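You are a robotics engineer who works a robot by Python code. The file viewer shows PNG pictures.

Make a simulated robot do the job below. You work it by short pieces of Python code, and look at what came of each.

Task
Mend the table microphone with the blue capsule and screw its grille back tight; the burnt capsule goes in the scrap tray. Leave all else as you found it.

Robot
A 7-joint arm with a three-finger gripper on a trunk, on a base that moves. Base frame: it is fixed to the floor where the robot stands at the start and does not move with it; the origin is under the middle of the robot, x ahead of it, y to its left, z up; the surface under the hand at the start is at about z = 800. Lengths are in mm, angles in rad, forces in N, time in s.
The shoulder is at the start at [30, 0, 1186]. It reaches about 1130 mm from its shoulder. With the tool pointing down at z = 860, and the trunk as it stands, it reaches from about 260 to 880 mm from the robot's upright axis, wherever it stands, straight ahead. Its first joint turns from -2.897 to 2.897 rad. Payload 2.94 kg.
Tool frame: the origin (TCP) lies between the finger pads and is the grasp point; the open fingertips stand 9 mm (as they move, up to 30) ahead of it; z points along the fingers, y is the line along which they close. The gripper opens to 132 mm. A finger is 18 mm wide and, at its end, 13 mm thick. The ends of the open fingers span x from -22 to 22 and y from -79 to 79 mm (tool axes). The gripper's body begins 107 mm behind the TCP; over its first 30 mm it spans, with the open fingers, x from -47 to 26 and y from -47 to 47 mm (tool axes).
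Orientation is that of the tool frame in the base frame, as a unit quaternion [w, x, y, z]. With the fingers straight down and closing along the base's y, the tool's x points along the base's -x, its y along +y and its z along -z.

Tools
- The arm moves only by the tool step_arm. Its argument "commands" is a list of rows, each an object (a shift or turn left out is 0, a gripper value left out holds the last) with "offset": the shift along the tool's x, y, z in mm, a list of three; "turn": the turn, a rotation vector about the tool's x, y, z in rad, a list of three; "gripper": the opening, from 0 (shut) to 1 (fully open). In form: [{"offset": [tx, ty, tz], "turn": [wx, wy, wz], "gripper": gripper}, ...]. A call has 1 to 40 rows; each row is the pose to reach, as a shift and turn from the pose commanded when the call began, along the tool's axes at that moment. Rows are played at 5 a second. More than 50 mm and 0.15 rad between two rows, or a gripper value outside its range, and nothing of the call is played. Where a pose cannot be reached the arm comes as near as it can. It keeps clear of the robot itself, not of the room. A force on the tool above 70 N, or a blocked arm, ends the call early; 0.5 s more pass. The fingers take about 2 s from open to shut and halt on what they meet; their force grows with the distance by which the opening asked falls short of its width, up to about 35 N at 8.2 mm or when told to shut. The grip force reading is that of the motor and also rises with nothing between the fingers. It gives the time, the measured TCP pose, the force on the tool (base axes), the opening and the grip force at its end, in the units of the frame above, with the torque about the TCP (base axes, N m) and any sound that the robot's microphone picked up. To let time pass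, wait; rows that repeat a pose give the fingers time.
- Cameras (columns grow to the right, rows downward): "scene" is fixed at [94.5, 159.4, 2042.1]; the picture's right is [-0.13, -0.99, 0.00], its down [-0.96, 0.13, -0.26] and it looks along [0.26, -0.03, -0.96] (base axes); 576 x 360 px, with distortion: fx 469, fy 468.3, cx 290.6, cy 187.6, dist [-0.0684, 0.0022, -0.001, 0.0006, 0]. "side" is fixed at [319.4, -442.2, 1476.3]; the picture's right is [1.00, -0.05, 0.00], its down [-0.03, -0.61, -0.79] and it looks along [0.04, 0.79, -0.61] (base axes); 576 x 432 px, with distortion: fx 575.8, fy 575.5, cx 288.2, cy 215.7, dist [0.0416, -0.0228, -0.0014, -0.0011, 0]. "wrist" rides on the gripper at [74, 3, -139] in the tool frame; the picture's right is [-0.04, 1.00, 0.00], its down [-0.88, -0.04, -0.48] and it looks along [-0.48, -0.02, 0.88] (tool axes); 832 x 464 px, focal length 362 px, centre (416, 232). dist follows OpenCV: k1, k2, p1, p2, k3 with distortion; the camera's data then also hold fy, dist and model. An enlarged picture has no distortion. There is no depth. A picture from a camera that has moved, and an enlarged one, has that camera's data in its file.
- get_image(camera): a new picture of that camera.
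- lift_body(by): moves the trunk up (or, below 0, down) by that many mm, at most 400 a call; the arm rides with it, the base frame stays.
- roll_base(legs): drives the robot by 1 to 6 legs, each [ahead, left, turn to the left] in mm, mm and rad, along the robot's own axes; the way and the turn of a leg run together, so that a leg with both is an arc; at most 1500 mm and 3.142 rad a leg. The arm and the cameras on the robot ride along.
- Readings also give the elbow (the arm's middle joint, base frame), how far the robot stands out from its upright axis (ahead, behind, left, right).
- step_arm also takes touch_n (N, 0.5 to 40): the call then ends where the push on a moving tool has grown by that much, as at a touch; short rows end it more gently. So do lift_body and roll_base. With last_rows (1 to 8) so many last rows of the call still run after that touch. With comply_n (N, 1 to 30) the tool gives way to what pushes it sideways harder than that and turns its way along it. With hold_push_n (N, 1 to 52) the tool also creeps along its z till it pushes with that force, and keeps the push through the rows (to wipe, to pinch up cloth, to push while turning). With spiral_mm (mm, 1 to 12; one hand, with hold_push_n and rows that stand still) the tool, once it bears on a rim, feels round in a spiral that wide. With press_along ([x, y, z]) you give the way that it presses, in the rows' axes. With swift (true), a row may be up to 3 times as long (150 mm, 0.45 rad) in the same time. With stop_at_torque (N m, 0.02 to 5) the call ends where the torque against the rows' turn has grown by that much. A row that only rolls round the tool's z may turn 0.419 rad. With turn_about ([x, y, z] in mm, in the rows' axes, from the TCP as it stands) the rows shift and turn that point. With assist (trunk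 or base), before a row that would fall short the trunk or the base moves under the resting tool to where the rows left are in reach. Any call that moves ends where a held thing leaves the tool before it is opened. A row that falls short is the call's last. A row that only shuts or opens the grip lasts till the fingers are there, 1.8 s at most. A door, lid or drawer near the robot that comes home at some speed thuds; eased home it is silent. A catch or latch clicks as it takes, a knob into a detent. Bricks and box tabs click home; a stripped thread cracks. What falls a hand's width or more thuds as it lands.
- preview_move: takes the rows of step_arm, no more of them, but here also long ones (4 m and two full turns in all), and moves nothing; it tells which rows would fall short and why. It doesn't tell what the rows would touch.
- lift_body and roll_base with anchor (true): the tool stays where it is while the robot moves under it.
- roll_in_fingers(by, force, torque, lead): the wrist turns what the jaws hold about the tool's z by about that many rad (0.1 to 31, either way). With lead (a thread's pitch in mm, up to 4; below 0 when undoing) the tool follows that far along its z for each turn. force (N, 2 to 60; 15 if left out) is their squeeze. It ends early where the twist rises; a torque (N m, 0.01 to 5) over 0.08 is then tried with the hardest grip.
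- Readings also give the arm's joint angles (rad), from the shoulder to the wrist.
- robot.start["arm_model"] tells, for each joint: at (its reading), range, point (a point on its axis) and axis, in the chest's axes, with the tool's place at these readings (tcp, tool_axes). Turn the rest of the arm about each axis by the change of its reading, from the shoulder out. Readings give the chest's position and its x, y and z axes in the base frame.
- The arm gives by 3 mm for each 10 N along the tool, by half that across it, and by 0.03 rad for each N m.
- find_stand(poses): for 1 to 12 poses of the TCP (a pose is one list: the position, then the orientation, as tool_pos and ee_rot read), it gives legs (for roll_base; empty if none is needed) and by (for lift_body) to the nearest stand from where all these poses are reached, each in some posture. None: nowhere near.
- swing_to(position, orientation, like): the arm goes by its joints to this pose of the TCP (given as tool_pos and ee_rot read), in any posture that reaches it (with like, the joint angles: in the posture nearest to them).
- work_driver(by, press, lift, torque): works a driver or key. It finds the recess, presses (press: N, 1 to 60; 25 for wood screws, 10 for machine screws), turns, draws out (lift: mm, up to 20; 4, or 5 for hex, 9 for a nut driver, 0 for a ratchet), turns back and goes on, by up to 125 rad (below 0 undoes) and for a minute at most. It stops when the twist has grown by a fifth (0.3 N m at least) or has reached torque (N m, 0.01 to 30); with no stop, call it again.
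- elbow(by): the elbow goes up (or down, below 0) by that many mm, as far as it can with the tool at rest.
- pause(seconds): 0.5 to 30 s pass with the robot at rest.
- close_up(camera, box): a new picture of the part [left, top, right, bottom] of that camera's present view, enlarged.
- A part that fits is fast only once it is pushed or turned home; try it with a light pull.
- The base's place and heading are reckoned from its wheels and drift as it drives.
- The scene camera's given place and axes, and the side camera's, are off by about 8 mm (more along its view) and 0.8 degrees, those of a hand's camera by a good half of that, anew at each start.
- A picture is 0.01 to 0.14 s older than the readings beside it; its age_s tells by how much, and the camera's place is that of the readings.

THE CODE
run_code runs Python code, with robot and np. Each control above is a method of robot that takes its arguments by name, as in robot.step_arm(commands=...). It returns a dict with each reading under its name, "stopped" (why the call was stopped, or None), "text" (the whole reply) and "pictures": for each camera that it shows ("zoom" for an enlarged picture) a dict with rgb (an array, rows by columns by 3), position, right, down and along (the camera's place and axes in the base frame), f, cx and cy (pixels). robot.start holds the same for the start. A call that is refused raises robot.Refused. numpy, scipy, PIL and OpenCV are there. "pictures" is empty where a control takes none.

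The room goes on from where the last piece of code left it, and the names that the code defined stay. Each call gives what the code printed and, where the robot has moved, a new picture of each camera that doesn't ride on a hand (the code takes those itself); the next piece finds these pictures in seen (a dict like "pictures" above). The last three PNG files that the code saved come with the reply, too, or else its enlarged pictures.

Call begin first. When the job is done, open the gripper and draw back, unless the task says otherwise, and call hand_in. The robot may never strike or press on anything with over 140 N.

Request:
begin()

```text
The code runs in /workdir/runs/start0.
t: 0.0
tool_pos: [465.3, -39.9, 1139.6]
ee_rot: [-0.001, 0.0, 1.0, 0.0]
contact_force: [-0.2, 0.2, -0.2]
ft_torque: [-0.04, 0.01, 0.0]
opening: 132.1
grasp_force: 0.2
joint angles: [0.094, -0.099, 0.347, 1.943, 0.0, 0.949, -0.094]
elbow: [102.4, -6.7, 1618.2]
trunk travel left (down, up): [-250.0, 290.0]
robot x, y, heading: [-1.7, 1.0, 0.003]
stands out: [519.0, 270.0, 275.0, 270.0]
chest position: [3.9, 1.6, 1185.1]
chest axes: [[1.0, 0.0, -0.0031], [0.0, 1.0, -0.0007], [0.0031, 0.0007, 1.0]]
at 0 s; pictures: scene, side
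```

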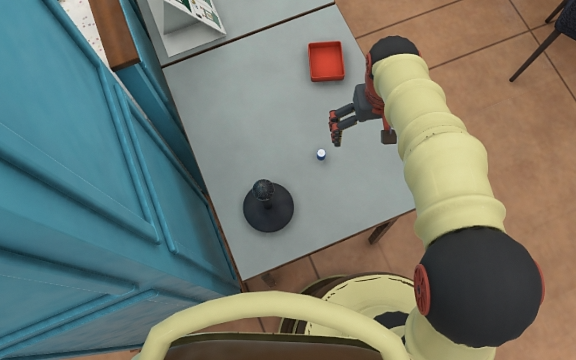

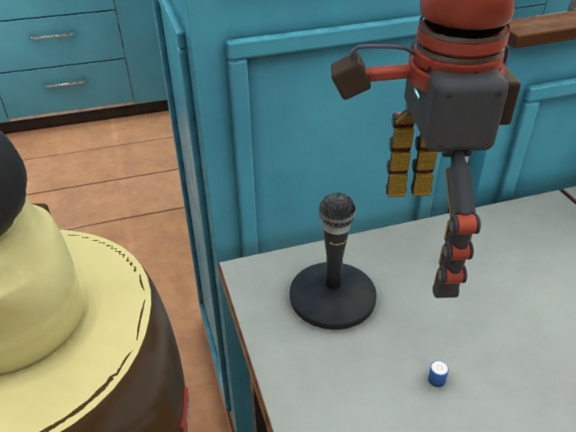

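```python
from PIL import Image
import cv2, json
print(robot.start.keys())
print(robot.start['arm_model'])
def save(p,name,scale=1):
    im=Image.fromarray(p['rgb'].astype(np.uint8))
    if scale!=1: im=im.resize((int(im.width*scale),int(im.height*scale)),Image.LANCZOS)
    im.save(name)
w=robot.get_image(camera='wrist'); print(w['text']); 
p=w['pictures']['wrist']; print({k:v for k,v in p.items() if k!='rgb'})
save(p,'w.png')
z=robot.close_up(camera='side',box=[270,180,410,340]); pz=z['pictures']['zoom']; print({k:v for k,v in pz.items() if k!='rgb'}, pz['rgb'].shape)
save(pz,'z1.png')
z=robot.close_up(camera='side',box=[400,340,480,400]); save(z['pictures']['zoom'],'z2.png')
```

```text
dict_keys(['stopped', 'text', 't', 'tool_pos', 'ee_rot', 'contact_force', 'ft_torque', 'opening', 'grasp_force', 'joint angles', 'elbow', 'trunk travel left (down, up)', 'robot x, y, heading', 'stands out', 'chest position', 'chest axes', 'pictures', 'arm_model'])
{'at': [0.09372, -0.10001, 0.34645, 1.94342, 0.00017, 0.94963, -0.09372], 'range': [[-2.86234, 2.86234], [-1.46608, 2.05949], [-0.45379, 1.65806], [0.03491, 2.56563], [-2.86234, 2.86234], [-2.00713, 2.00713], [-3.00197, 3.00197]], 'point': [[26.9, -0.7, -176.8], [26.3, -0.8, 1.2], [3.4, 1.1, 223.6], [97.3, -7.9, 430.5], [228.5, -20.2, 388.1], [456.6, -41.5, 225.9], [457.0, -41.4, 155.9]], 'axis': [[0.0031, 0.0007, -1.0], [0.0935, 0.9956, 0.001], [0.0935, 0.9956, 0.001], [0.0935, 0.9956, 0.001], [0.8126, -0.0757, -0.5779], [0.0936, 0.9956, 0.0012], [0.0051, 0.0007, -1.0]], 'slides': [False, False, False, False, False, False, False], 'tcp': [458.0, -41.3, -42.1], 'tool_axes': [[-1.0, 0.0, -0.0051], [0.0, 1.0, 0.0007], [0.0051, 0.0007, -1.0]]}
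taken
{'position': array([ 391.8,  -36.6, 1279.1]), 'right': array([ 0.0416,  0.9992, -0.0018]), 'down': array([ 0.8804, -0.0359,  0.4729]), 'along': array([ 0.4724, -0.0212, -0.8811]), 'f': 361.8, 'cx': 416.0, 'cy': 232.0, 'age_s': 0.026}
{'position': array([ 319.4, -442.2, 1476.3]), 'right': array([ 0.9987, -0.0502,  0.    ]), 'down': array([-0.0306, -0.6096, -0.7921]), 'along': array([ 0.0398,  0.7911, -0.6103]), 'f': 1566.7, 'cx': 147.2, 'cy': 97.2, 'age_s': 0.023} (435, 576, 3)
at 0 s; pictures: w.png, z1.png, z2.png
```

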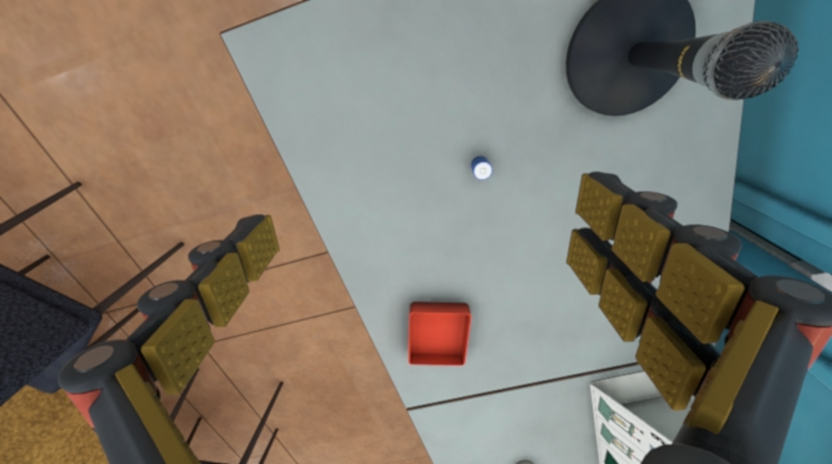

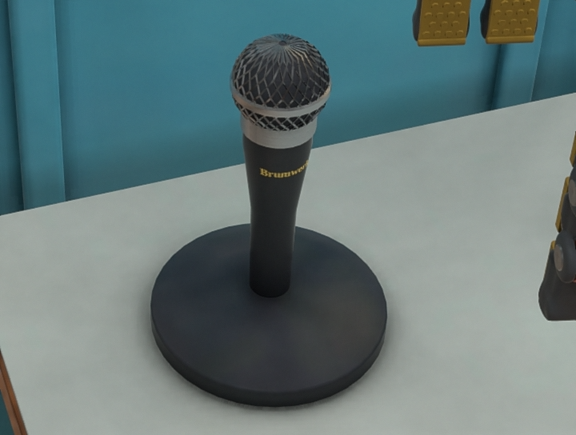

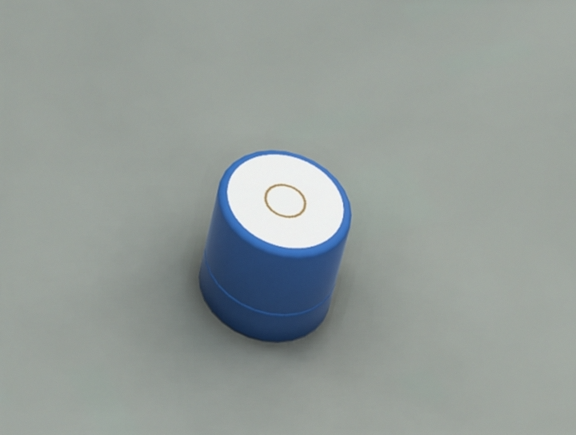

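```python
from scipy.spatial.transform import Rotation as Rot
def ray(p,u,v):
    x=(u-p['cx'])/p['f']; y=(v-p['cy'])/p.get('fy',p['f'])
    if 'dist' in p and p['dist'] is not None:
        K=np.array([[p['f'],0,p['cx']],[0,p.get('fy',p['f']),p['cy']],[0,0,1.]])
        q=cv2.undistortPoints(np.array([[[u,v]]],float),K,np.array(p['dist'],float))[0,0]; x,y=q
    d=np.array(p['right'])*x+np.array(p['down'])*y+np.array(p['along'])
    return np.array(p['position'],float), d/np.linalg.norm(d)
def tri(rays):
    A=np.zeros((3,3));b=np.zeros(3)
    for o,d in rays:
        M=np.eye(3)-np.outer(d,d);A+=M;b+=M@o
    X=np.linalg.solve(A,b)
    return X,[round(float(np.linalg.norm(np.cross(X-o,d))),1) for o,d in rays]
def onz(p,u,v,z):
    o,d=ray(p,u,v); return o+d*(z-o[2])/d[2]
def proj(p,X):
    r=np.array(X,float)-np.array(p['position']); 
    x=r@p['right']/(r@p['along']); y=r@p['down']/(r@p['along'])
    if 'dist' in p and p['dist'] is not None:
        k1,k2,p1,p2,k3=p['dist']; r2=x*x+y*y; k=1+k1*r2+k2*r2*r2+k3*r2**3
        x,y=x*k+2*p1*x*y+p2*(r2+2*x*x), y*k+p1*(r2+2*y*y)+2*p2*x*y
    return np.array([p['cx']+p['f']*x,p['cy']+p.get('fy',p['f'])*y])
S0=robot.start['pictures']
print({k:v for k,v in S0['side'].items() if k!='rgb'})
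W0=p
print('cap top',tri([ray(W0,483,171),ray(S0['side'],439.5,368),ray(S0['scene'],321,152)]))
print('mic top',tri([ray(W0,779,61),ray(pz,284,42),ray(S0['scene'],262,187)]))
print('mic ball',tri([ray(W0,752,60),ray(pz,281,83),ray(S0['scene'],263,189)]))
print('tray',tri([ray(W0,439,335),ray(S0['scene'],326,61)]))
for uv in [(412,303),(469,305),(466,365),(408,364)]: print(onz(W0,*uv,825))
save(robot.close_up(camera='wrist',box=[560,0,820,150])['pictures']['zoom'],'z1.png')
save(robot.close_up(camera='scene',box=[220,160,320,240])['pictures']['zoom'],'z2.png')
save(robot.close_up(camera='side',box=[295,185,385,255])['pictures']['zoom'],'z3.png')
```

```text
{'position': array([ 319.4, -442.2, 1476.3]), 'right': array([ 0.9987, -0.0502,  0.    ]), 'down': array([-0.0306, -0.6096, -0.7921]), 'along': array([ 0.0398,  0.7911, -0.6103]), 'f': 575.8, 'cx': 288.2, 'cy': 215.7, 'fy': 575.5, 'dist': array([ 0.0416, -0.0228, -0.0014, -0.0011,  0.    ]), 'model': 'radial', 'age_s': 0.023}
cap top (array([527.85501835,  28.6456066 , 853.30029421]), [13.9, 14.3, 24.7])
mic top (array([ 405.3602781 ,  190.71354709, 1018.42722388]), [10.9, 14.4, 24.5])
mic ball (array([405.89135539, 190.38837874, 994.94916643]), [12.0, 13.5, 23.8])
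tray (array([730.09749632, -20.33341992, 929.82215308]), [1.5, 1.5])
[763.19590069 -59.23480847 825.        ]
[770.89577228  31.53637988 825.        ]
[906.41308381  29.95157686 825.        ]
[899.83960475 -72.74195887 825.        ]
at 0 s; pictures: z1.png, z2.png, z3.png
```

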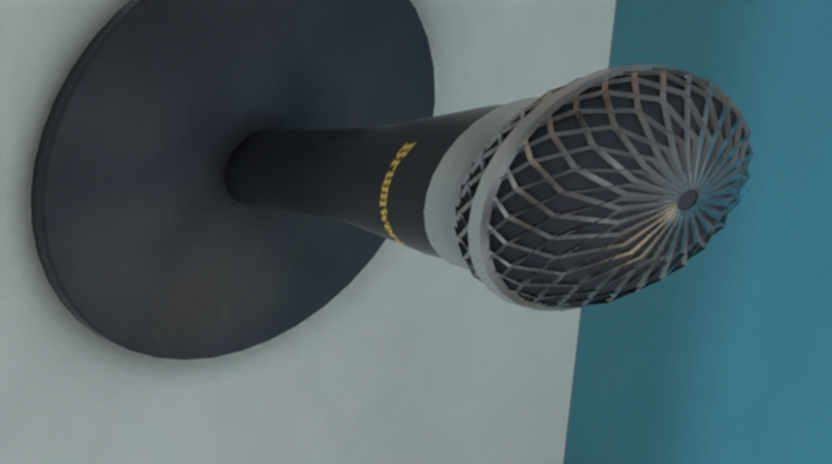

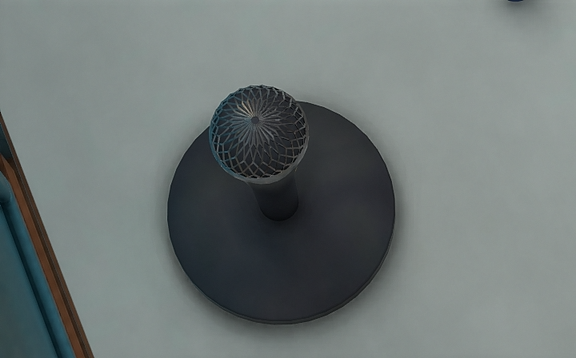

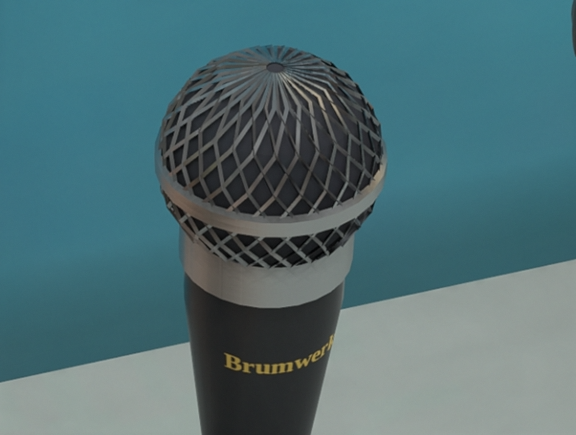

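```python
for uv in [(220,262),(400,226),(560,191),(270,430)]: print('side edge',onz(S0['side'],*uv,805))
for uv in [(243,281),(162,68),(415,208),(335,5)]: print('scene edge',onz(S0['scene'],*uv,805))
for uv in [(221,33),(408,408),(755,2),(731,215)]: print('wrist edge',onz(W0,*uv,805))
last=dict(robot.start)
def Rq(q): return Rot.from_quat([q[1],q[2],q[3],q[0]])
def qR(R): x,y,z,w=R.as_quat(); return [float(w),float(x),float(y),float(z)]
def upd(r,quiet=False):
    global last
    last=r
    if not quiet: show(r)
    return r
def show(r):
    R=Rq(r['ee_rot']).as_matrix()
    print('t',r['t'],'pos',r['tool_pos'],'z',np.round(R[:,2],3),'yaw %.3f'%np.arctan2(-R[1,0],-R[0,0]),'F',r['contact_force'],'T',r['ft_torque'],'op',r['opening'],'gf',r['grasp_force'],'j7',r['joint angles'][6],'stop:',r['stopped'])
    ex=[l for l in r['text'].split('\n') if not any(l.startswith(k) for k in ['t:','tool_pos','ee_rot','contact_force','ft_torque','opening','grasp_force','joint angles','elbow','trunk travel','robot x','stands out','chest '])]
    if ex: print('   ',' | '.join(ex))
def pose(): return np.array(last['tool_pos'],float),Rq(last['ee_rot'])
RD=Rot.from_matrix(np.diag([-1.,1,-1]))
def down(yaw=0): return Rot.from_rotvec([0,0,yaw])*RD
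def rows_to(P,R=None,step=35,astep=0.12,grip=None,hold=0):
    p0,R0=pose()
    if R is None: R=R0
    off=R0.inv().apply(np.array(P,float)-p0); rv=(R0.inv()*R).as_rotvec()
    n=int(max(1,np.ceil(np.linalg.norm(off)/step),np.ceil(np.linalg.norm(rv)/astep)))
    rows=[]
    for i in list(range(1,n+1))+[n]*hold:
        r={'offset':[float(a) for a in off*i/n],'turn':[float(a) for a in rv*i/n]}
        if grip is not None: r['gripper']=grip
        rows.append(r)
    return rows
def goto(P,R=None,step=35,astep=0.12,grip=None,hold=1,quiet=False,**kw):
    return upd(robot.step_arm(commands=rows_to(P,R,step,astep,grip,hold),**kw),quiet)
def wrist(name=None):
    p=robot.get_image(camera='wrist')['pictures']['wrist']; p['tp']=pose()
    if name: save(p,name)
    return p
def zoom(cam,box,name=None):
    p=robot.close_up(camera=cam,box=[float(b) for b in box])['pictures']['zoom']; p['tp']=pose()
    if name: save(p,name)
    return p
W0['tp']=pose()
r=goto([465,60,1140],down(0)); print(r['text'])
W1=wrist('w1.png')
```

```text
side edge [238.89853862 302.8332082  805.        ]
side edge [569.85753666 385.96160312 805.        ]
side edge [912.26411518 481.14338918 805.        ]
side edge [317.29905642 -21.55291101 805.        ]
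scene edge [193.73695994 271.37284188 805.        ]
scene edge [842.48329189 446.31593401 805.        ]
scene edge [ 326.82510556 -211.53967115  805.        ]
scene edge [990.81226799 -96.50875782 805.        ]
wrist edge [ 377.55270809 -261.12459527  805.        ]
wrist edge [1047.04552545  -80.84669624  805.        ]
wrist edge [372.44964939 339.12368511 805.        ]
wrist edge [636.60816977 408.97168379 805.        ]
t 2.0 pos [462.6, 60.4, 1141.4] z [-0.002 -0.002 -1.   ] yaw -0.000 F [-0.6, 0.6, -0.7] T [-0.04, -0.05, 0.01] op 132.1 gf 0.1 j7 0.136 stop: None
    joints allow a turn about the tool's z of: [2.793, -3.142]
t: 2.0
tool_pos: [462.6, 60.4, 1141.4]
ee_rot: [-0.001, 0.0, 1.0, -0.001]
contact_force: [-0.6, 0.6, -0.7]
ft_torque: [-0.04, -0.05, 0.01]
opening: 132.1
grasp_force: 0.1
joint angles: [-0.136, -0.103, 0.349, 1.939, 0.0, 0.955, 0.136]
elbow: [98.1, 9.2, 1615.7]
joints allow a turn about the tool's z of: [2.793, -3.142]
trunk travel left (down, up): [-250.0, 290.0]
robot x, y, heading: [-1.7, 1.0, 0.003]
stands out: [518.0, 270.0, 276.0, 270.0]
chest position: [4.6, 0.6, 1185.6]
chest axes: [[1.0, 0.0, -0.0029], [0.0, 1.0, -0.0012], [0.0029, 0.0012, 1.0]]
at 2 s; pictures: scene, side, w1.png
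```

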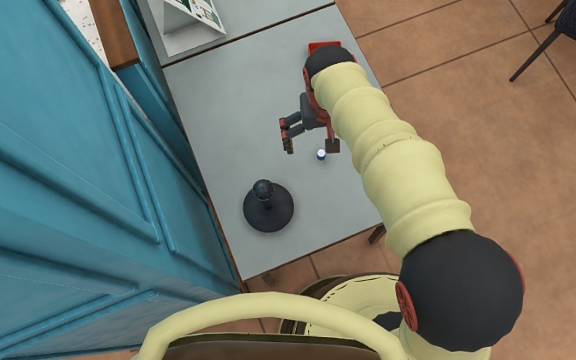

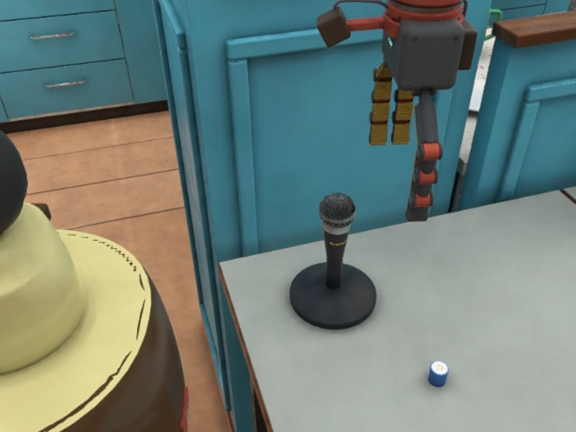

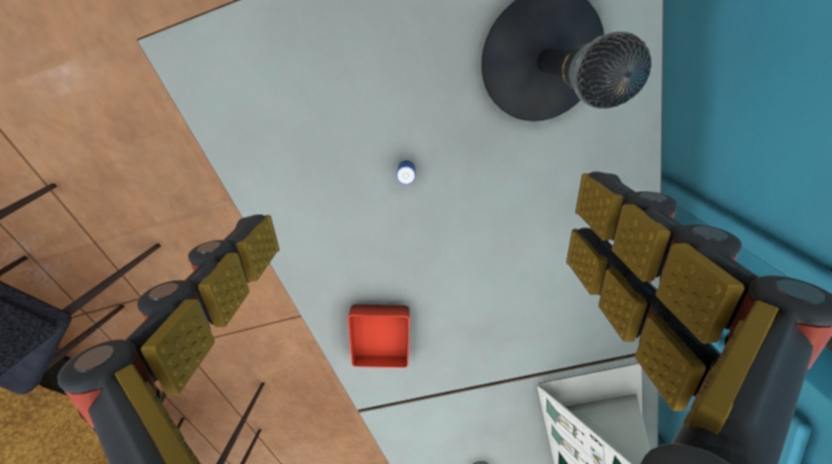

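```python
def box_at(p,X,h=40):
    u,v=proj(p,X); w=h*832/464
    l=min(max(u-w,0),832-2*w); t=min(max(v-h,0),464-2*h)
    return [l,t,l+2*w,t+2*h]
def white_centre(p):
    a=p['rgb'].astype(int)
    blue=((a[...,2]-a[...,0])>50)&(a[...,2]-a[...,1]>25)
    m=(a.min(2)>195).astype(np.uint8)
    m=cv2.morphologyEx(m,cv2.MORPH_CLOSE,np.ones((5,5),np.uint8))
    cs,_=cv2.findContours(m,cv2.RETR_EXTERNAL,cv2.CHAIN_APPROX_NONE)
    c=max(cs,key=cv2.contourArea); e=cv2.fitEllipse(c); return e
capX,_=tri([ray(W0,483,171),ray(W1,406,175)]); micX,_=tri([ray(W0,774.5,62),ray(W1,628,77)])
print(capX,micX)
views=[]
def view():
    w=wrist()
    d={'w':w}
    for nm,X in (('cap',capX),('mic',micX)):
        u,v=proj(w,X)
        if 10<u<822 and 10<v<454: d[nm]=zoom('wrist',box_at(w,X,45))
    views.append(d); return d
view()
for P,yaw in [([400,130,1120],0),([400,185,1110],0),([440,110,1110],0.8),([450,60,1110],1.57)]:
    goto(P,down(yaw),hold=3); view()
def sheet(ims,name,cols=2,scale=1):
    h=max(i.shape[0] for i in ims);w=max(i.shape[1] for i in ims);rows=(len(ims)+cols-1)//cols
    S=np.zeros((h*rows,w*cols,3),np.uint8)
    for k,i in enumerate(ims): S[(k//cols)*h:(k//cols)*h+i.shape[0],(k%cols)*w:(k%cols)*w+i.shape[1]]=i
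    save({'rgb':S},name,scale)
sheet([v['w']['rgb'] for v in views],'a.png',2,0.8)
sheet([v['mic']['rgb'] for v in views if 'mic' in v],'b.png',2)
sheet([v['cap']['rgb'] for v in views if 'cap' in v],'c.png',2,0.6)
print([list(v.keys()) for v in views])
```

```text
[548.29935067  43.50708717 825.9481853 ] [419.2391024  215.96131262 996.37984352]
t 3.3 pos [400.4, 125.8, 1119.4] z [ 0.  0. -1.] yaw -0.002 F [0.8, -0.4, 0.5] T [0.0, 0.0, -0.01] op 132.1 gf 0.0 j7 0.332 stop: None
    mean force: [-0.5, 0.52, -0.37] | joints allow a turn about the tool's z of: [2.618, -3.316]
t 4.6 pos [399.1, 187.6, 1110.4] z [ 0.  0. -1.] yaw -0.002 F [0.1, 0.2, -0.5] T [-0.03, 0.0, 0.02] op 132.1 gf 0.1 j7 0.469 stop: None
    mean force: [0.05, 0.58, -0.25] | joints allow a turn about the tool's z of: [2.443, -3.491]
t 6.7 pos [442.1, 111.6, 1108.8] z [ 0.001 -0.002 -1.   ] yaw 0.806 F [-0.1, 0.2, 0.8] T [0.0, 0.04, -0.02] op 132.1 gf 0.1 j7 -0.541 stop: None
    mean force: [0.02, -0.16, 0.46] | joints allow a turn about the tool's z of: [3.491, -2.443]
t 8.8 pos [450.6, 59.1, 1111.8] z [-0.001  0.001 -1.   ] yaw 1.571 F [0.0, 0.3, -0.5] T [-0.01, 0.01, -0.03] op 132.1 gf 0.1 j7 -1.438 stop: None
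    mean force: [-0.12, -0.22, -0.07] | joints allow a turn about the tool's z of: [4.363, -1.571]
[['w', 'cap', 'mic'], ['w', 'cap', 'mic'], ['w', 'cap', 'mic'], ['w', 'cap', 'mic'], ['w', 'cap', 'mic']]
at 9 s; pictures: scene, side, a.png, b.png, c.png
```

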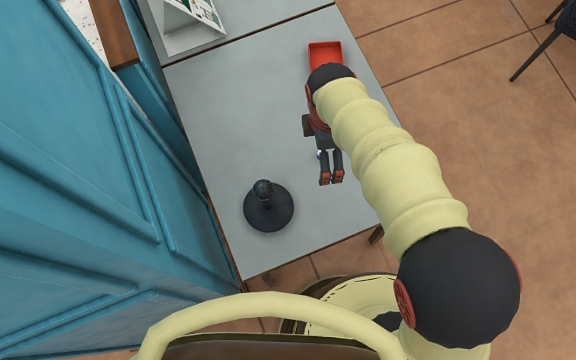

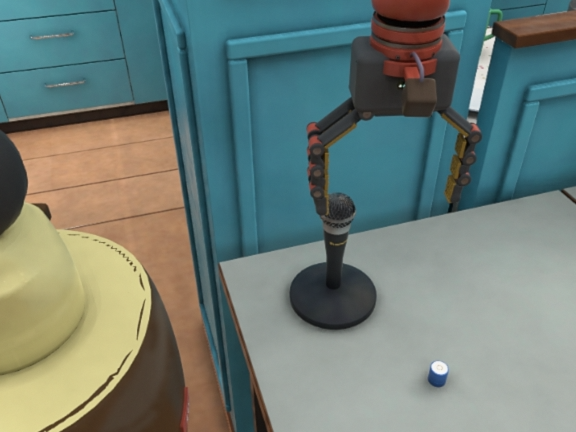

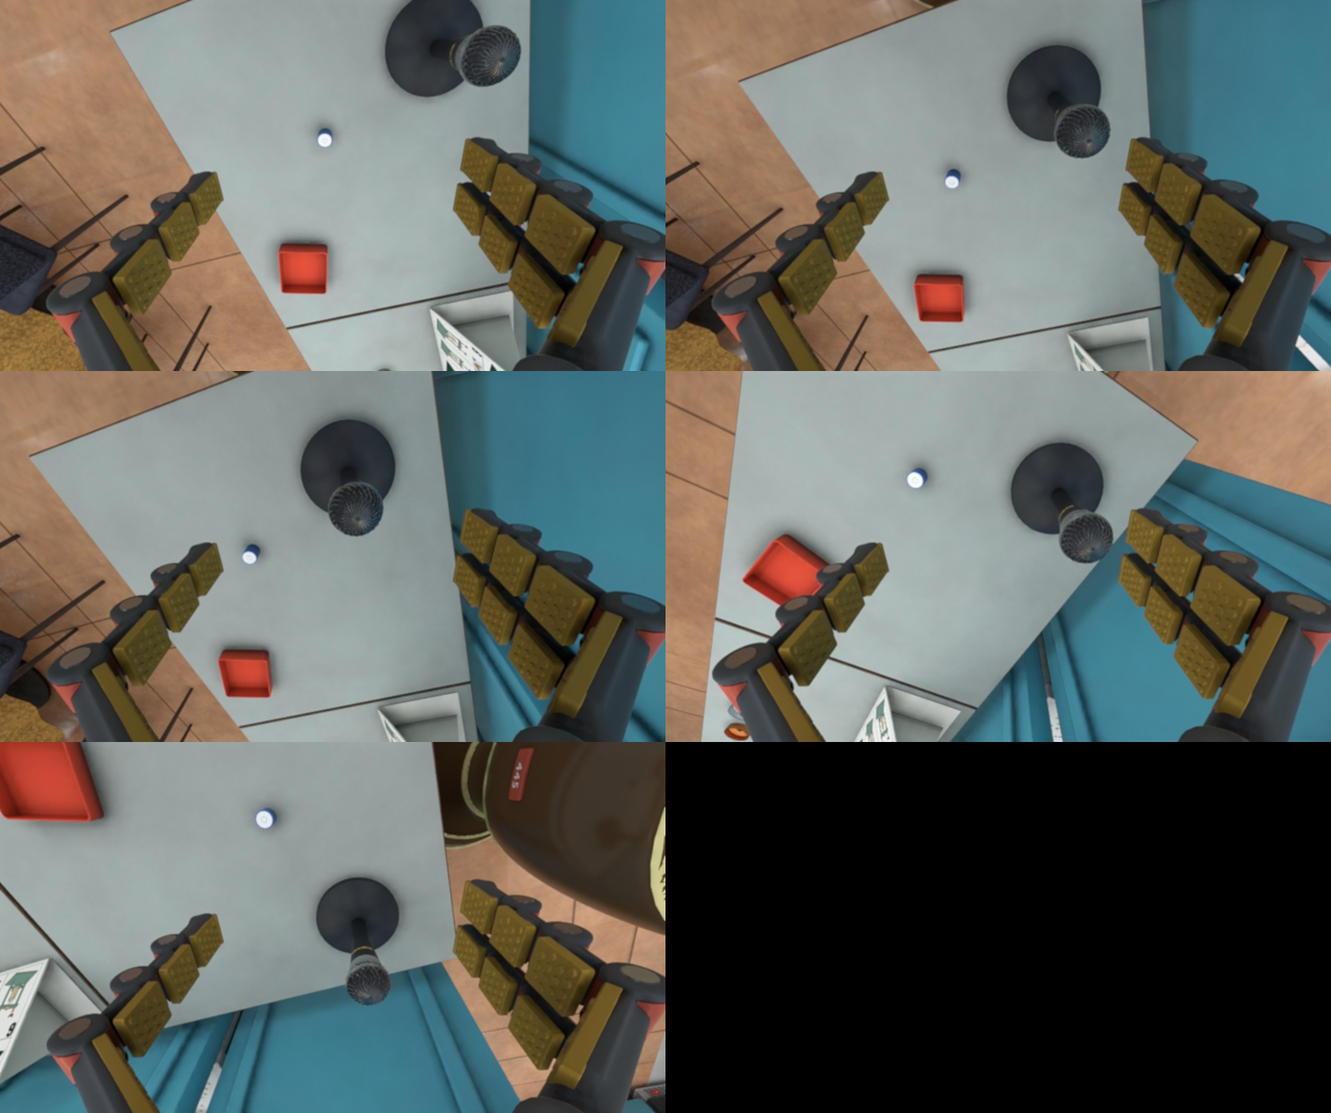

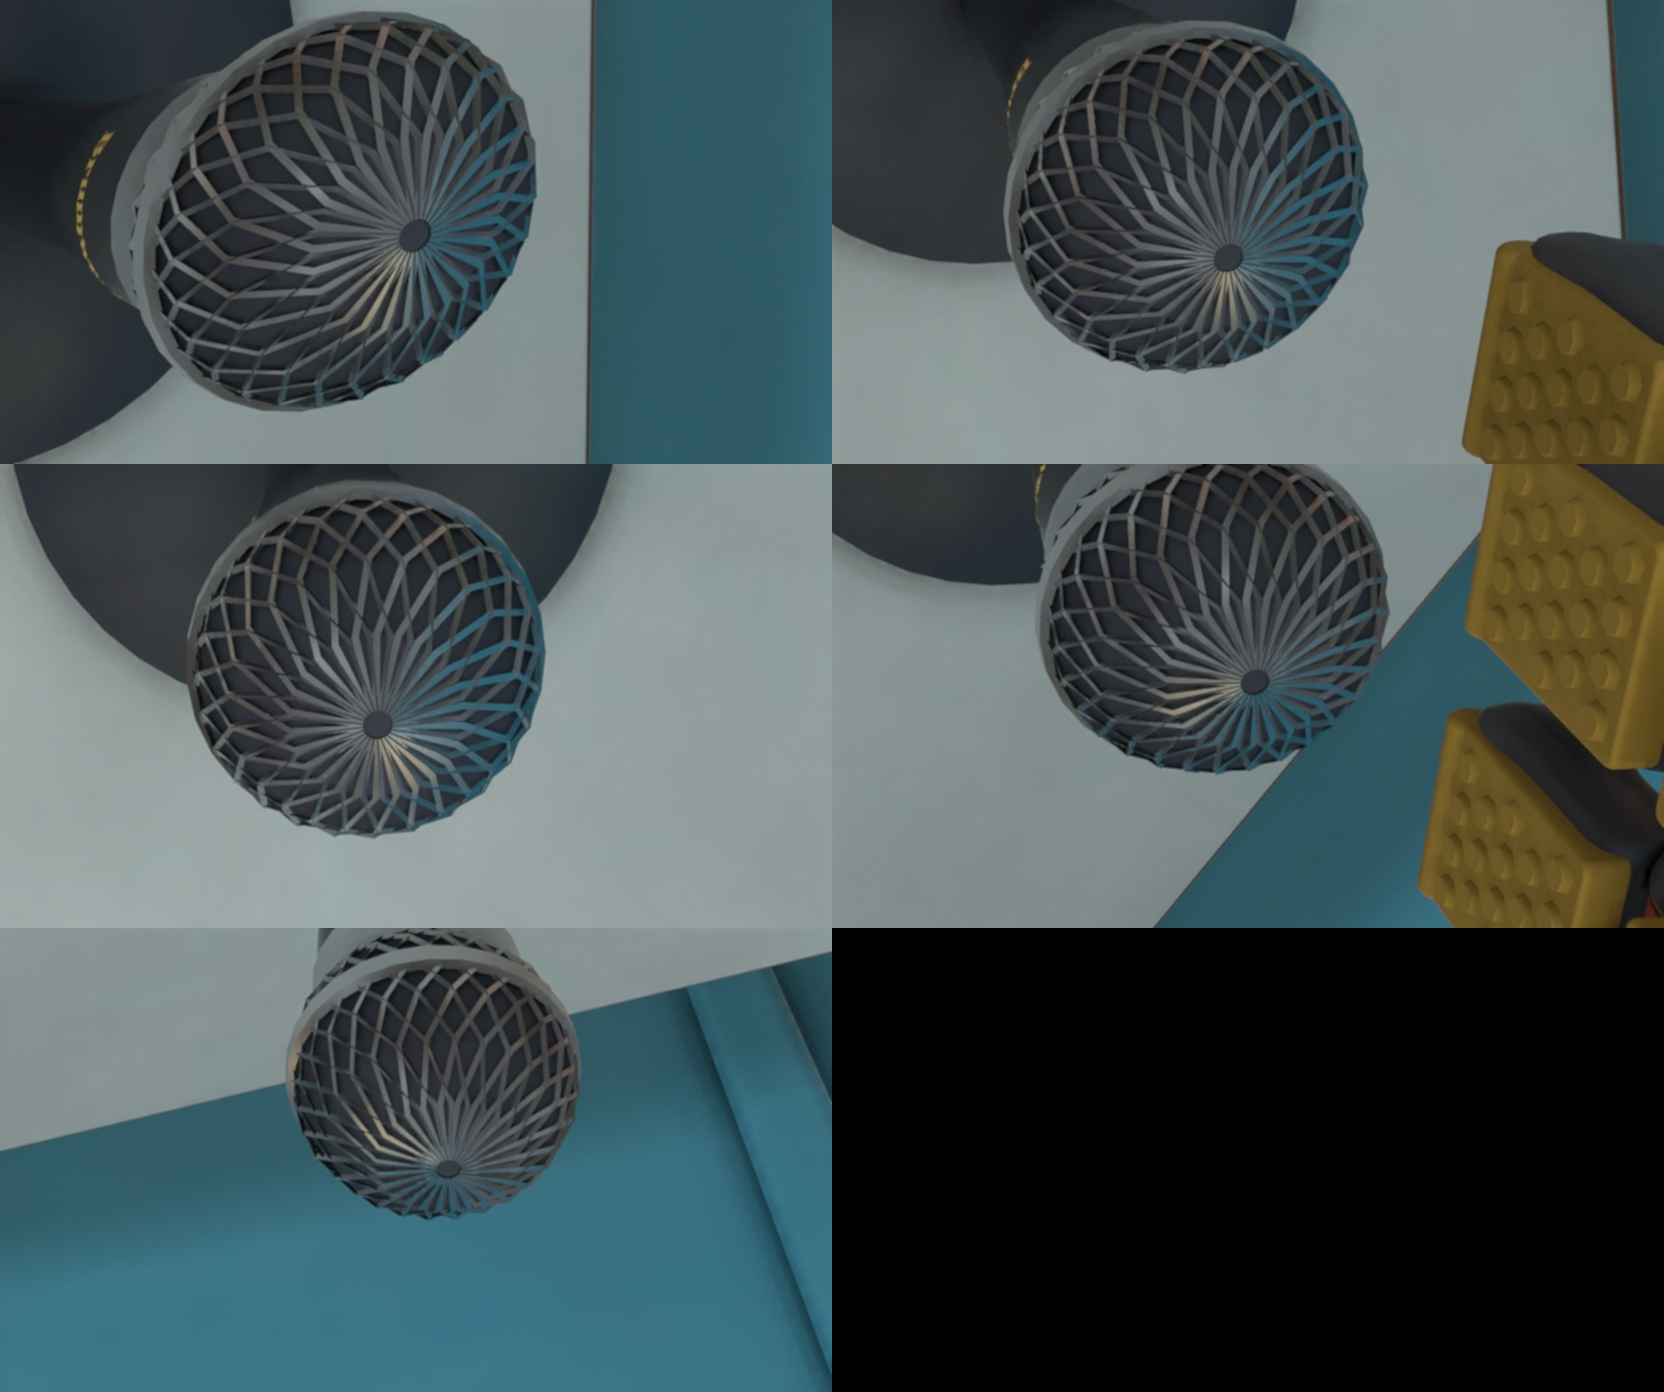

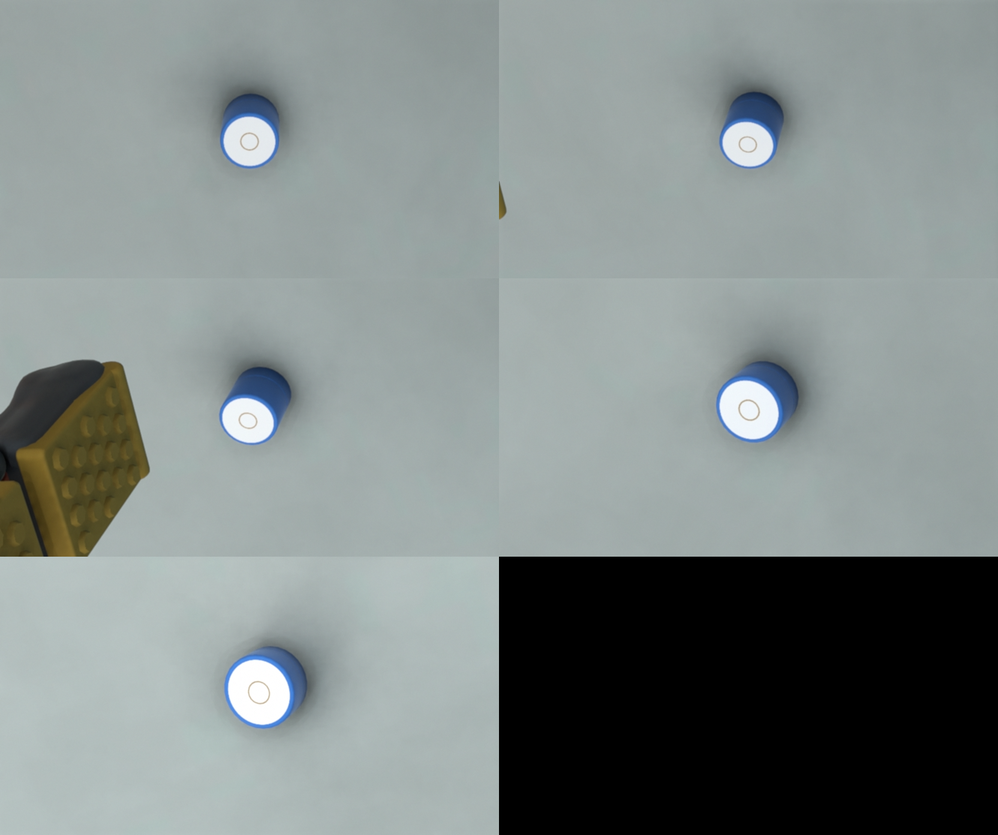

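```python
from scipy.optimize import least_squares
micuv=[(414.5,235.5),(1228-832,257.5),(377.5,725-464),(1254.5-832,682-464),(448,1169-928)]
obs=[]
for v,m in zip(views,micuv):
    e=white_centre(v['cap']); print(np.round(e[0],1),np.round(e[1],1),v['cap']['f'])
    obs.append(('cap',v['cap'],e[0])); obs.append(('mic',v['mic'],m))
for nm in ('cap','mic'): print(nm,tri([ray(p,*uv) for n,p,uv in obs if n==nm]))
def corr(p,c):
    q=dict(p); tp,R=p['tp']
    dR=R*Rot.from_rotvec(c[3:6])*R.inv()
    q['position']=np.array(p['position'])+R.apply(c[:3])
    for k in ('right','down','along'): q[k]=dR.apply(p[k])
    return q
def fit(obs,init):
    names=list(init)
    def res(x):
        c=x[:6]; out=list(c[:3]/3.)+list(c[3:]/0.006)
        for n,p,uv in obs:
            X=x[6+3*names.index(n):9+3*names.index(n)]
            q=corr(p,c); d=np.linalg.norm(X-q['position'])
            out+=list((proj(q,X)-uv)/p['f']*d/0.6)
        return np.array(out)
    s=least_squares(res,np.concatenate([np.zeros(6)]+[init[n] for n in names]),x_scale=[1,1,1,.003,.003,.003]+[1]*3*len(names))
    cov=np.linalg.inv(s.jac.T@s.jac); sd=np.sqrt(np.diag(cov))
    print('cal',np.round(s.x[:6],4),'sd',np.round(sd[:6],4))
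    for i,n in enumerate(names): print(n,np.round(s.x[6+3*i:9+3*i],1),np.round(sd[6+3*i:9+3*i],1))
    print('res mm',np.round(s.fun[6:]*0.6,1))
    return s.x[:6],{n:s.x[6+3*i:9+3*i] for i,n in enumerate(names)}
CAL,PT=fit(obs,{'cap':capX,'mic':micX})
```

```text
[415.5 235.1] [79.9 84.1] 1864.8
[414.4 240. ] [71.4 82.8] 1864.8
[412.9 236.6] [70.5 86.1] 1865.1
[416.4 218.8] [ 89.4 102.6] 1865.1
[431.3 225.5] [ 97.5 110.2] 1864.8
cap (array([546.0730772 ,  43.07524676, 830.60819076]), [1.4, 2.1, 1.5, 2.2, 2.6])
mic (array([ 417.08042113,  208.53001975, 1008.97936691]), [1.3, 1.4, 1.6, 1.9, 2.4])
cal [-9.8270e-01 -2.7316e+00 -1.0710e-01  8.0000e-04  3.0000e-03  1.7000e-03] sd [1.5644 1.2558 2.9995 0.0031 0.0039 0.0032]
cap [546.5  40.5 831.1] [0.6 0.6 3.8]
mic [ 418.6  206.2 1008.7] [0.6 0.7 3.2]
res mm [ 0.2 -0.3 -0.  -0.2 -0.2 -0.6 -0.2 -0.1 -0.5  0.4 -0.2 -0.2  0.5  1.3
  0.3  1.   0.1 -0.9 -0.1 -0.5]
at 9 s; pictures: none, as the robot has not moved
```

```python
capX,micX=PT['cap'],PT['mic']
n0=len(views)
for P,R in [([470,110,1090],down(-0.8)),([418,206,1070],down(0)),([418,206,1070],down(0.9))]:
    goto(P,R,hold=4); view()
sheet([v['w']['rgb'] for v in views[n0:]],'a.png',2,0.8)
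sheet([v['mic']['rgb'] for v in views[n0:] if 'mic' in v],'b.png',2)
sheet([v['cap']['rgb'] for v in views[n0:] if 'cap' in v],'c.png',2,0.6)
print([list(v.keys()) for v in views[n0:]])
```

```text
t 13.7 pos [469.4, 110.3, 1089.3] z [ 0.001  0.002 -1.   ] yaw -0.804 F [0.6, 0.2, -0.1] T [0.0, 0.0, 0.01] op 132.1 gf 0.2 j7 1.045 stop: None
    mean force: [0.02, -0.27, 0.1] | joints allow a turn about the tool's z of: [1.92, -4.014]
t 16.0 pos [417.4, 206.9, 1070.5] z [ 0.004 -0.    -1.   ] yaw -0.002 F [0.6, 0.6, 0.6] T [-0.01, 0.02, 0.0] op 132.1 gf 0.1 j7 0.489 stop: None
    mean force: [0.02, 0.67, 0.28] | joints allow a turn about the tool's z of: [2.443, -3.491]
t 18.5 pos [419.4, 205.4, 1069.6] z [-0.005 -0.004 -1.   ] yaw 0.900 F [0.1, 0.5, -0.3] T [-0.01, -0.01, -0.01] op 132.1 gf 0.1 j7 -0.415 stop: None
    mean force: [-0.12, -0.01, -0.11] | joints allow a turn about the tool's z of: [3.316, -2.443]
[['w', 'cap'], ['w', 'cap', 'mic'], ['w', 'cap', 'mic']]
at 19 s; pictures: scene, side, a.png, b.png, c.png
```

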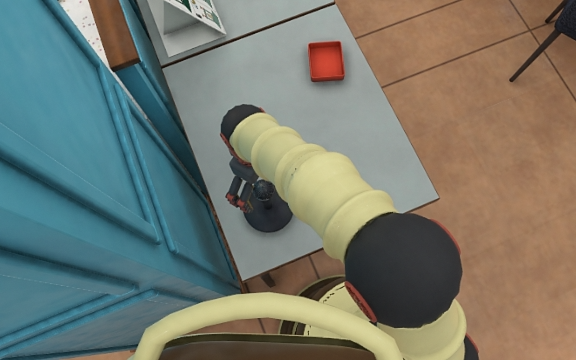

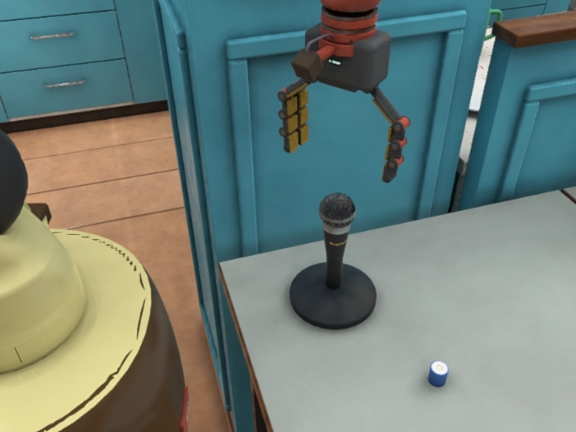

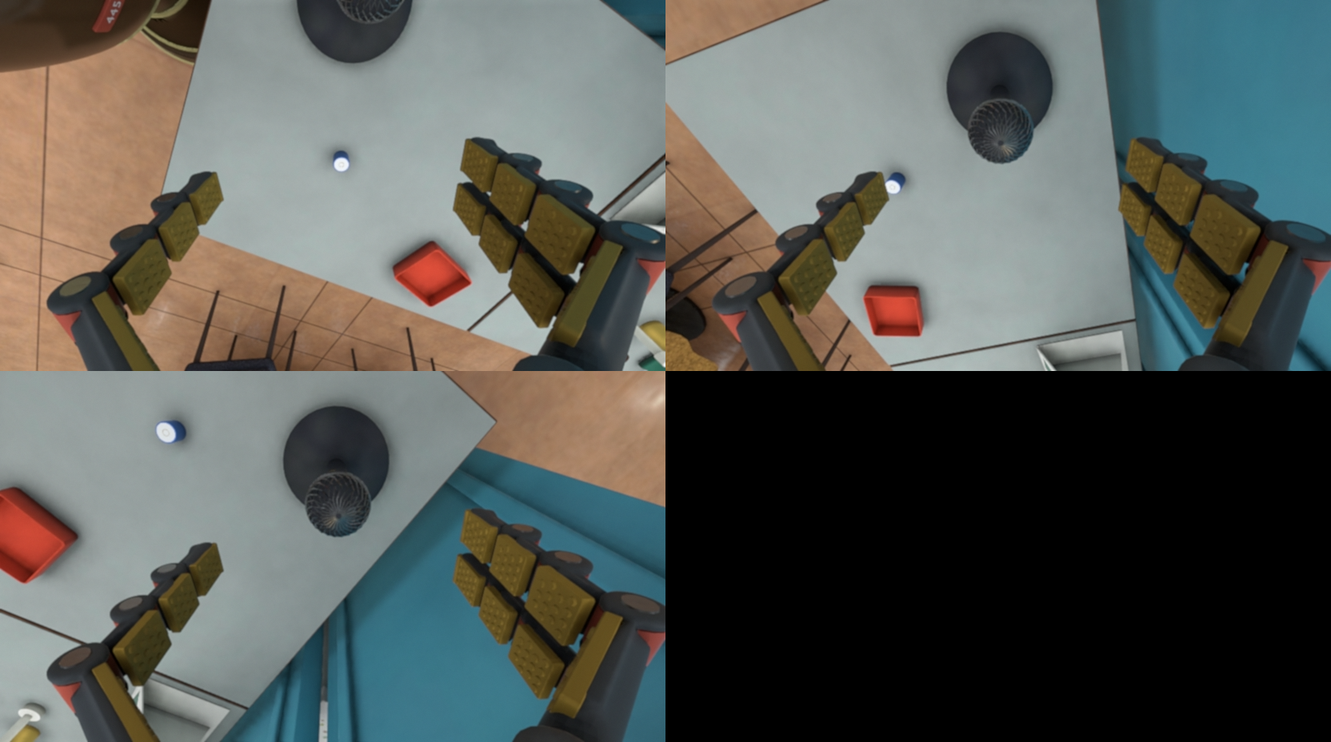

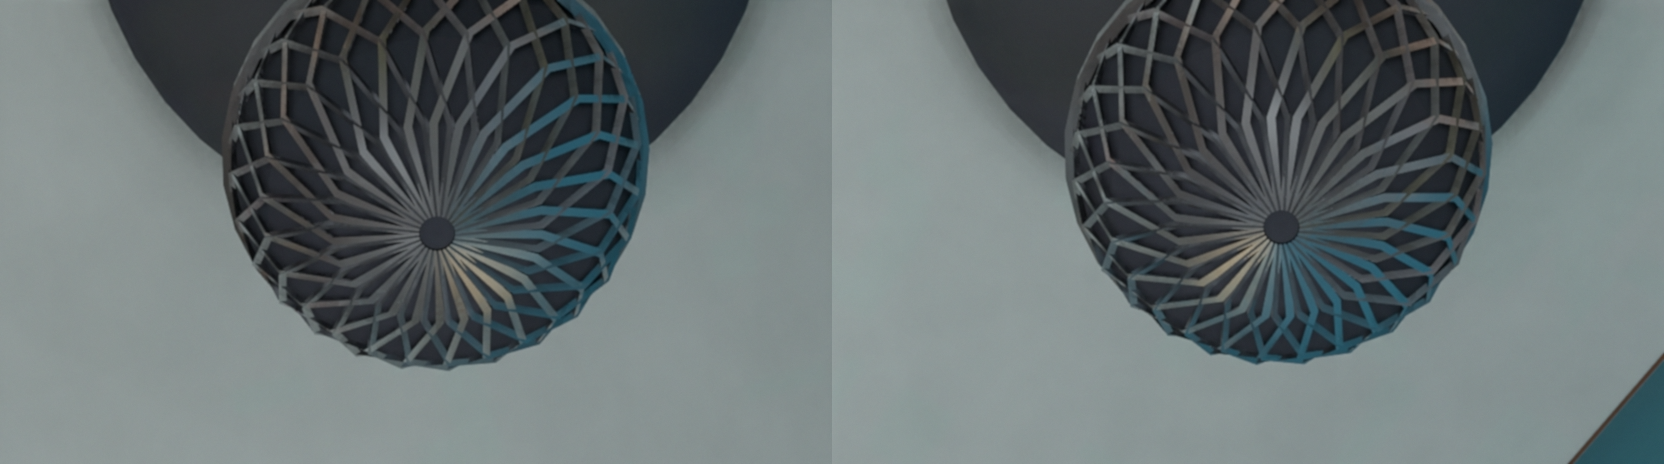

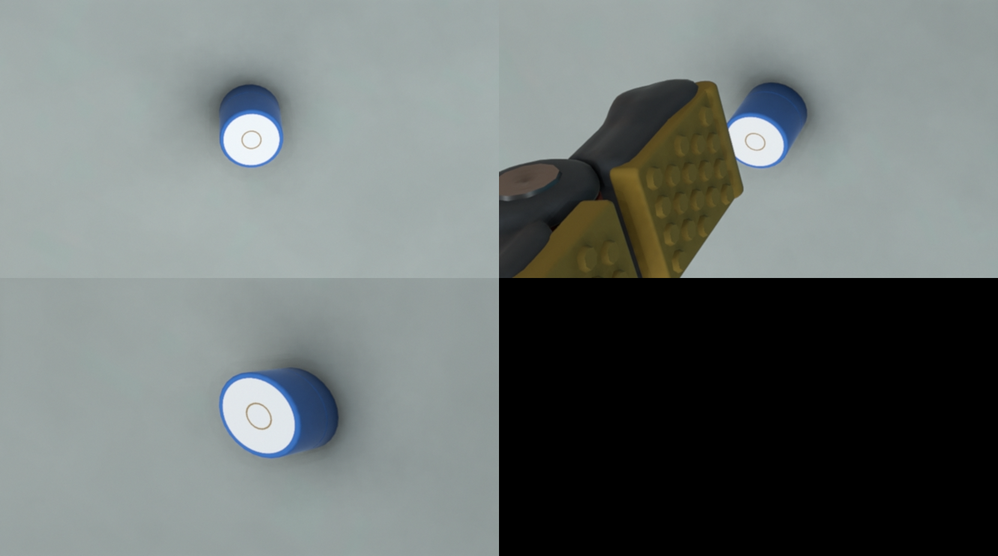

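```python
for v,m in zip(views[n0:],[None,(436.5,232.5),(1281.5-832,227)]):
    e=white_centre(v['cap']); print(np.round(e[0],1),np.round(e[1],1))
    obs.append(('cap',v['cap'],e[0]))
    if m: obs.append(('mic',v['mic'],m))
CAL,PT=fit(obs,PT); capX,micX=PT['cap'],PT['mic']
zs=zoom('side',[295,185,385,255],'z1.png'); zc=zoom('side',[400,340,480,400])
e=white_centre(zc); print(e)
def corr_fixed(p,c):
    q=dict(p); dR=Rot.from_rotvec(c[3:6]); q['position']=np.array(p['position'])+c[:3]
    for k in ('right','down','along'): q[k]=dR.apply(p[k])
    return q
sobs=[(zs,micX,(275,67)),(zc,capX,e[0])]
def fit_side(sobs):
    def res(c):
        out=list(c[:3]/6)+list(c[3:]/0.01)
        for p,X,uv in sobs:
            q=corr_fixed(p,c); out+=list((proj(q,X)-uv)/p['f']*np.linalg.norm(X-q['position'])/0.7)
        return out
    s=least_squares(res,np.zeros(6),x_scale=[1,1,1,.003,.003,.003]); print(np.round(s.x,4),np.round(s.fun,1)); return s.x
SC=fit_side(sobs)
def circ(C,r,n=90): a=np.linspace(0,2*np.pi,n); return [np.array(C)+[r*np.cos(t),r*np.sin(t),0] for t in a]
def overlay(p,circs,name,scale=2):
    im=cv2.resize(p['rgb'].astype(np.uint8),None,fx=scale,fy=scale,interpolation=cv2.INTER_CUBIC)
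    for C,r in circs:
        for X in circ(C,r):
            u,v=(proj(p,X)+0.5)*scale-0.5; cv2.circle(im,(int(round(u)),int(round(v))),1,(255,0,0),-1)
    if name: Image.fromarray(im).save(name)
    return im
q=corr_fixed(zs,SC)
mx,my,mz=micX
print('px/mm',q['f']/((micX-q['position'])@q['along']))
overlay(q,[([mx,my,mz-26],26),([mx,my,mz-55],19)],'z1.png')
q2=corr_fixed(zc,SC); overlay(q2,[(capX-[0,0,1],12.5),(capX-[0,0,28],12.5)],'z2.png')
q3=corr_fixed(zoom('side',[270,180,410,340]),SC); overlay(q3,[([mx,my,815],72),([mx,my,803],72)],'z3.png')
```

```text
[418.8 232.5] [83.4 91.7]
[428.3 235.8] [75.4 93.5]
[430.9 229.4] [103.1 135.8]
cal [-4.7890e-01 -2.7955e+00 -1.9960e-01  1.0000e-04  2.0000e-03  1.8000e-03] sd [1.0848e+00 9.6120e-01 2.9955e+00 2.5000e-03 2.7000e-03 2.4000e-03]
cap [545.5  40.5 832.8] [0.5 0.5 3.3]
mic [ 418.3  206.1 1009.1] [0.5 0.5 3.1]
res mm [-0.1 -0.7 -0.2 -0.3 -0.7 -0.8 -0.4 -0.1 -1.3  0.4 -0.4 -0.1  0.4  1.1
  0.4  1.   0.6 -0.5  0.1 -0.3  1.8  0.2 -0.3 -0.4  0.5 -0.4  0.1  0.6
 -0.7  0.3]
((284.96173095703125, 200.9072723388672), (87.82714080810547, 118.01317596435547), 110.74011993408203)
[-2.2523e+00 -3.5683e+00  3.7067e+00  1.0000e-04  6.4000e-03 -2.5000e-03] [-0.4 -0.6  0.6  0.   0.6 -0.3 -0.  -0.4 -0.   0.3]
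px/mm 4.4339682345960405
at 19 s; pictures: z1.png, z2.png, z3.png
```

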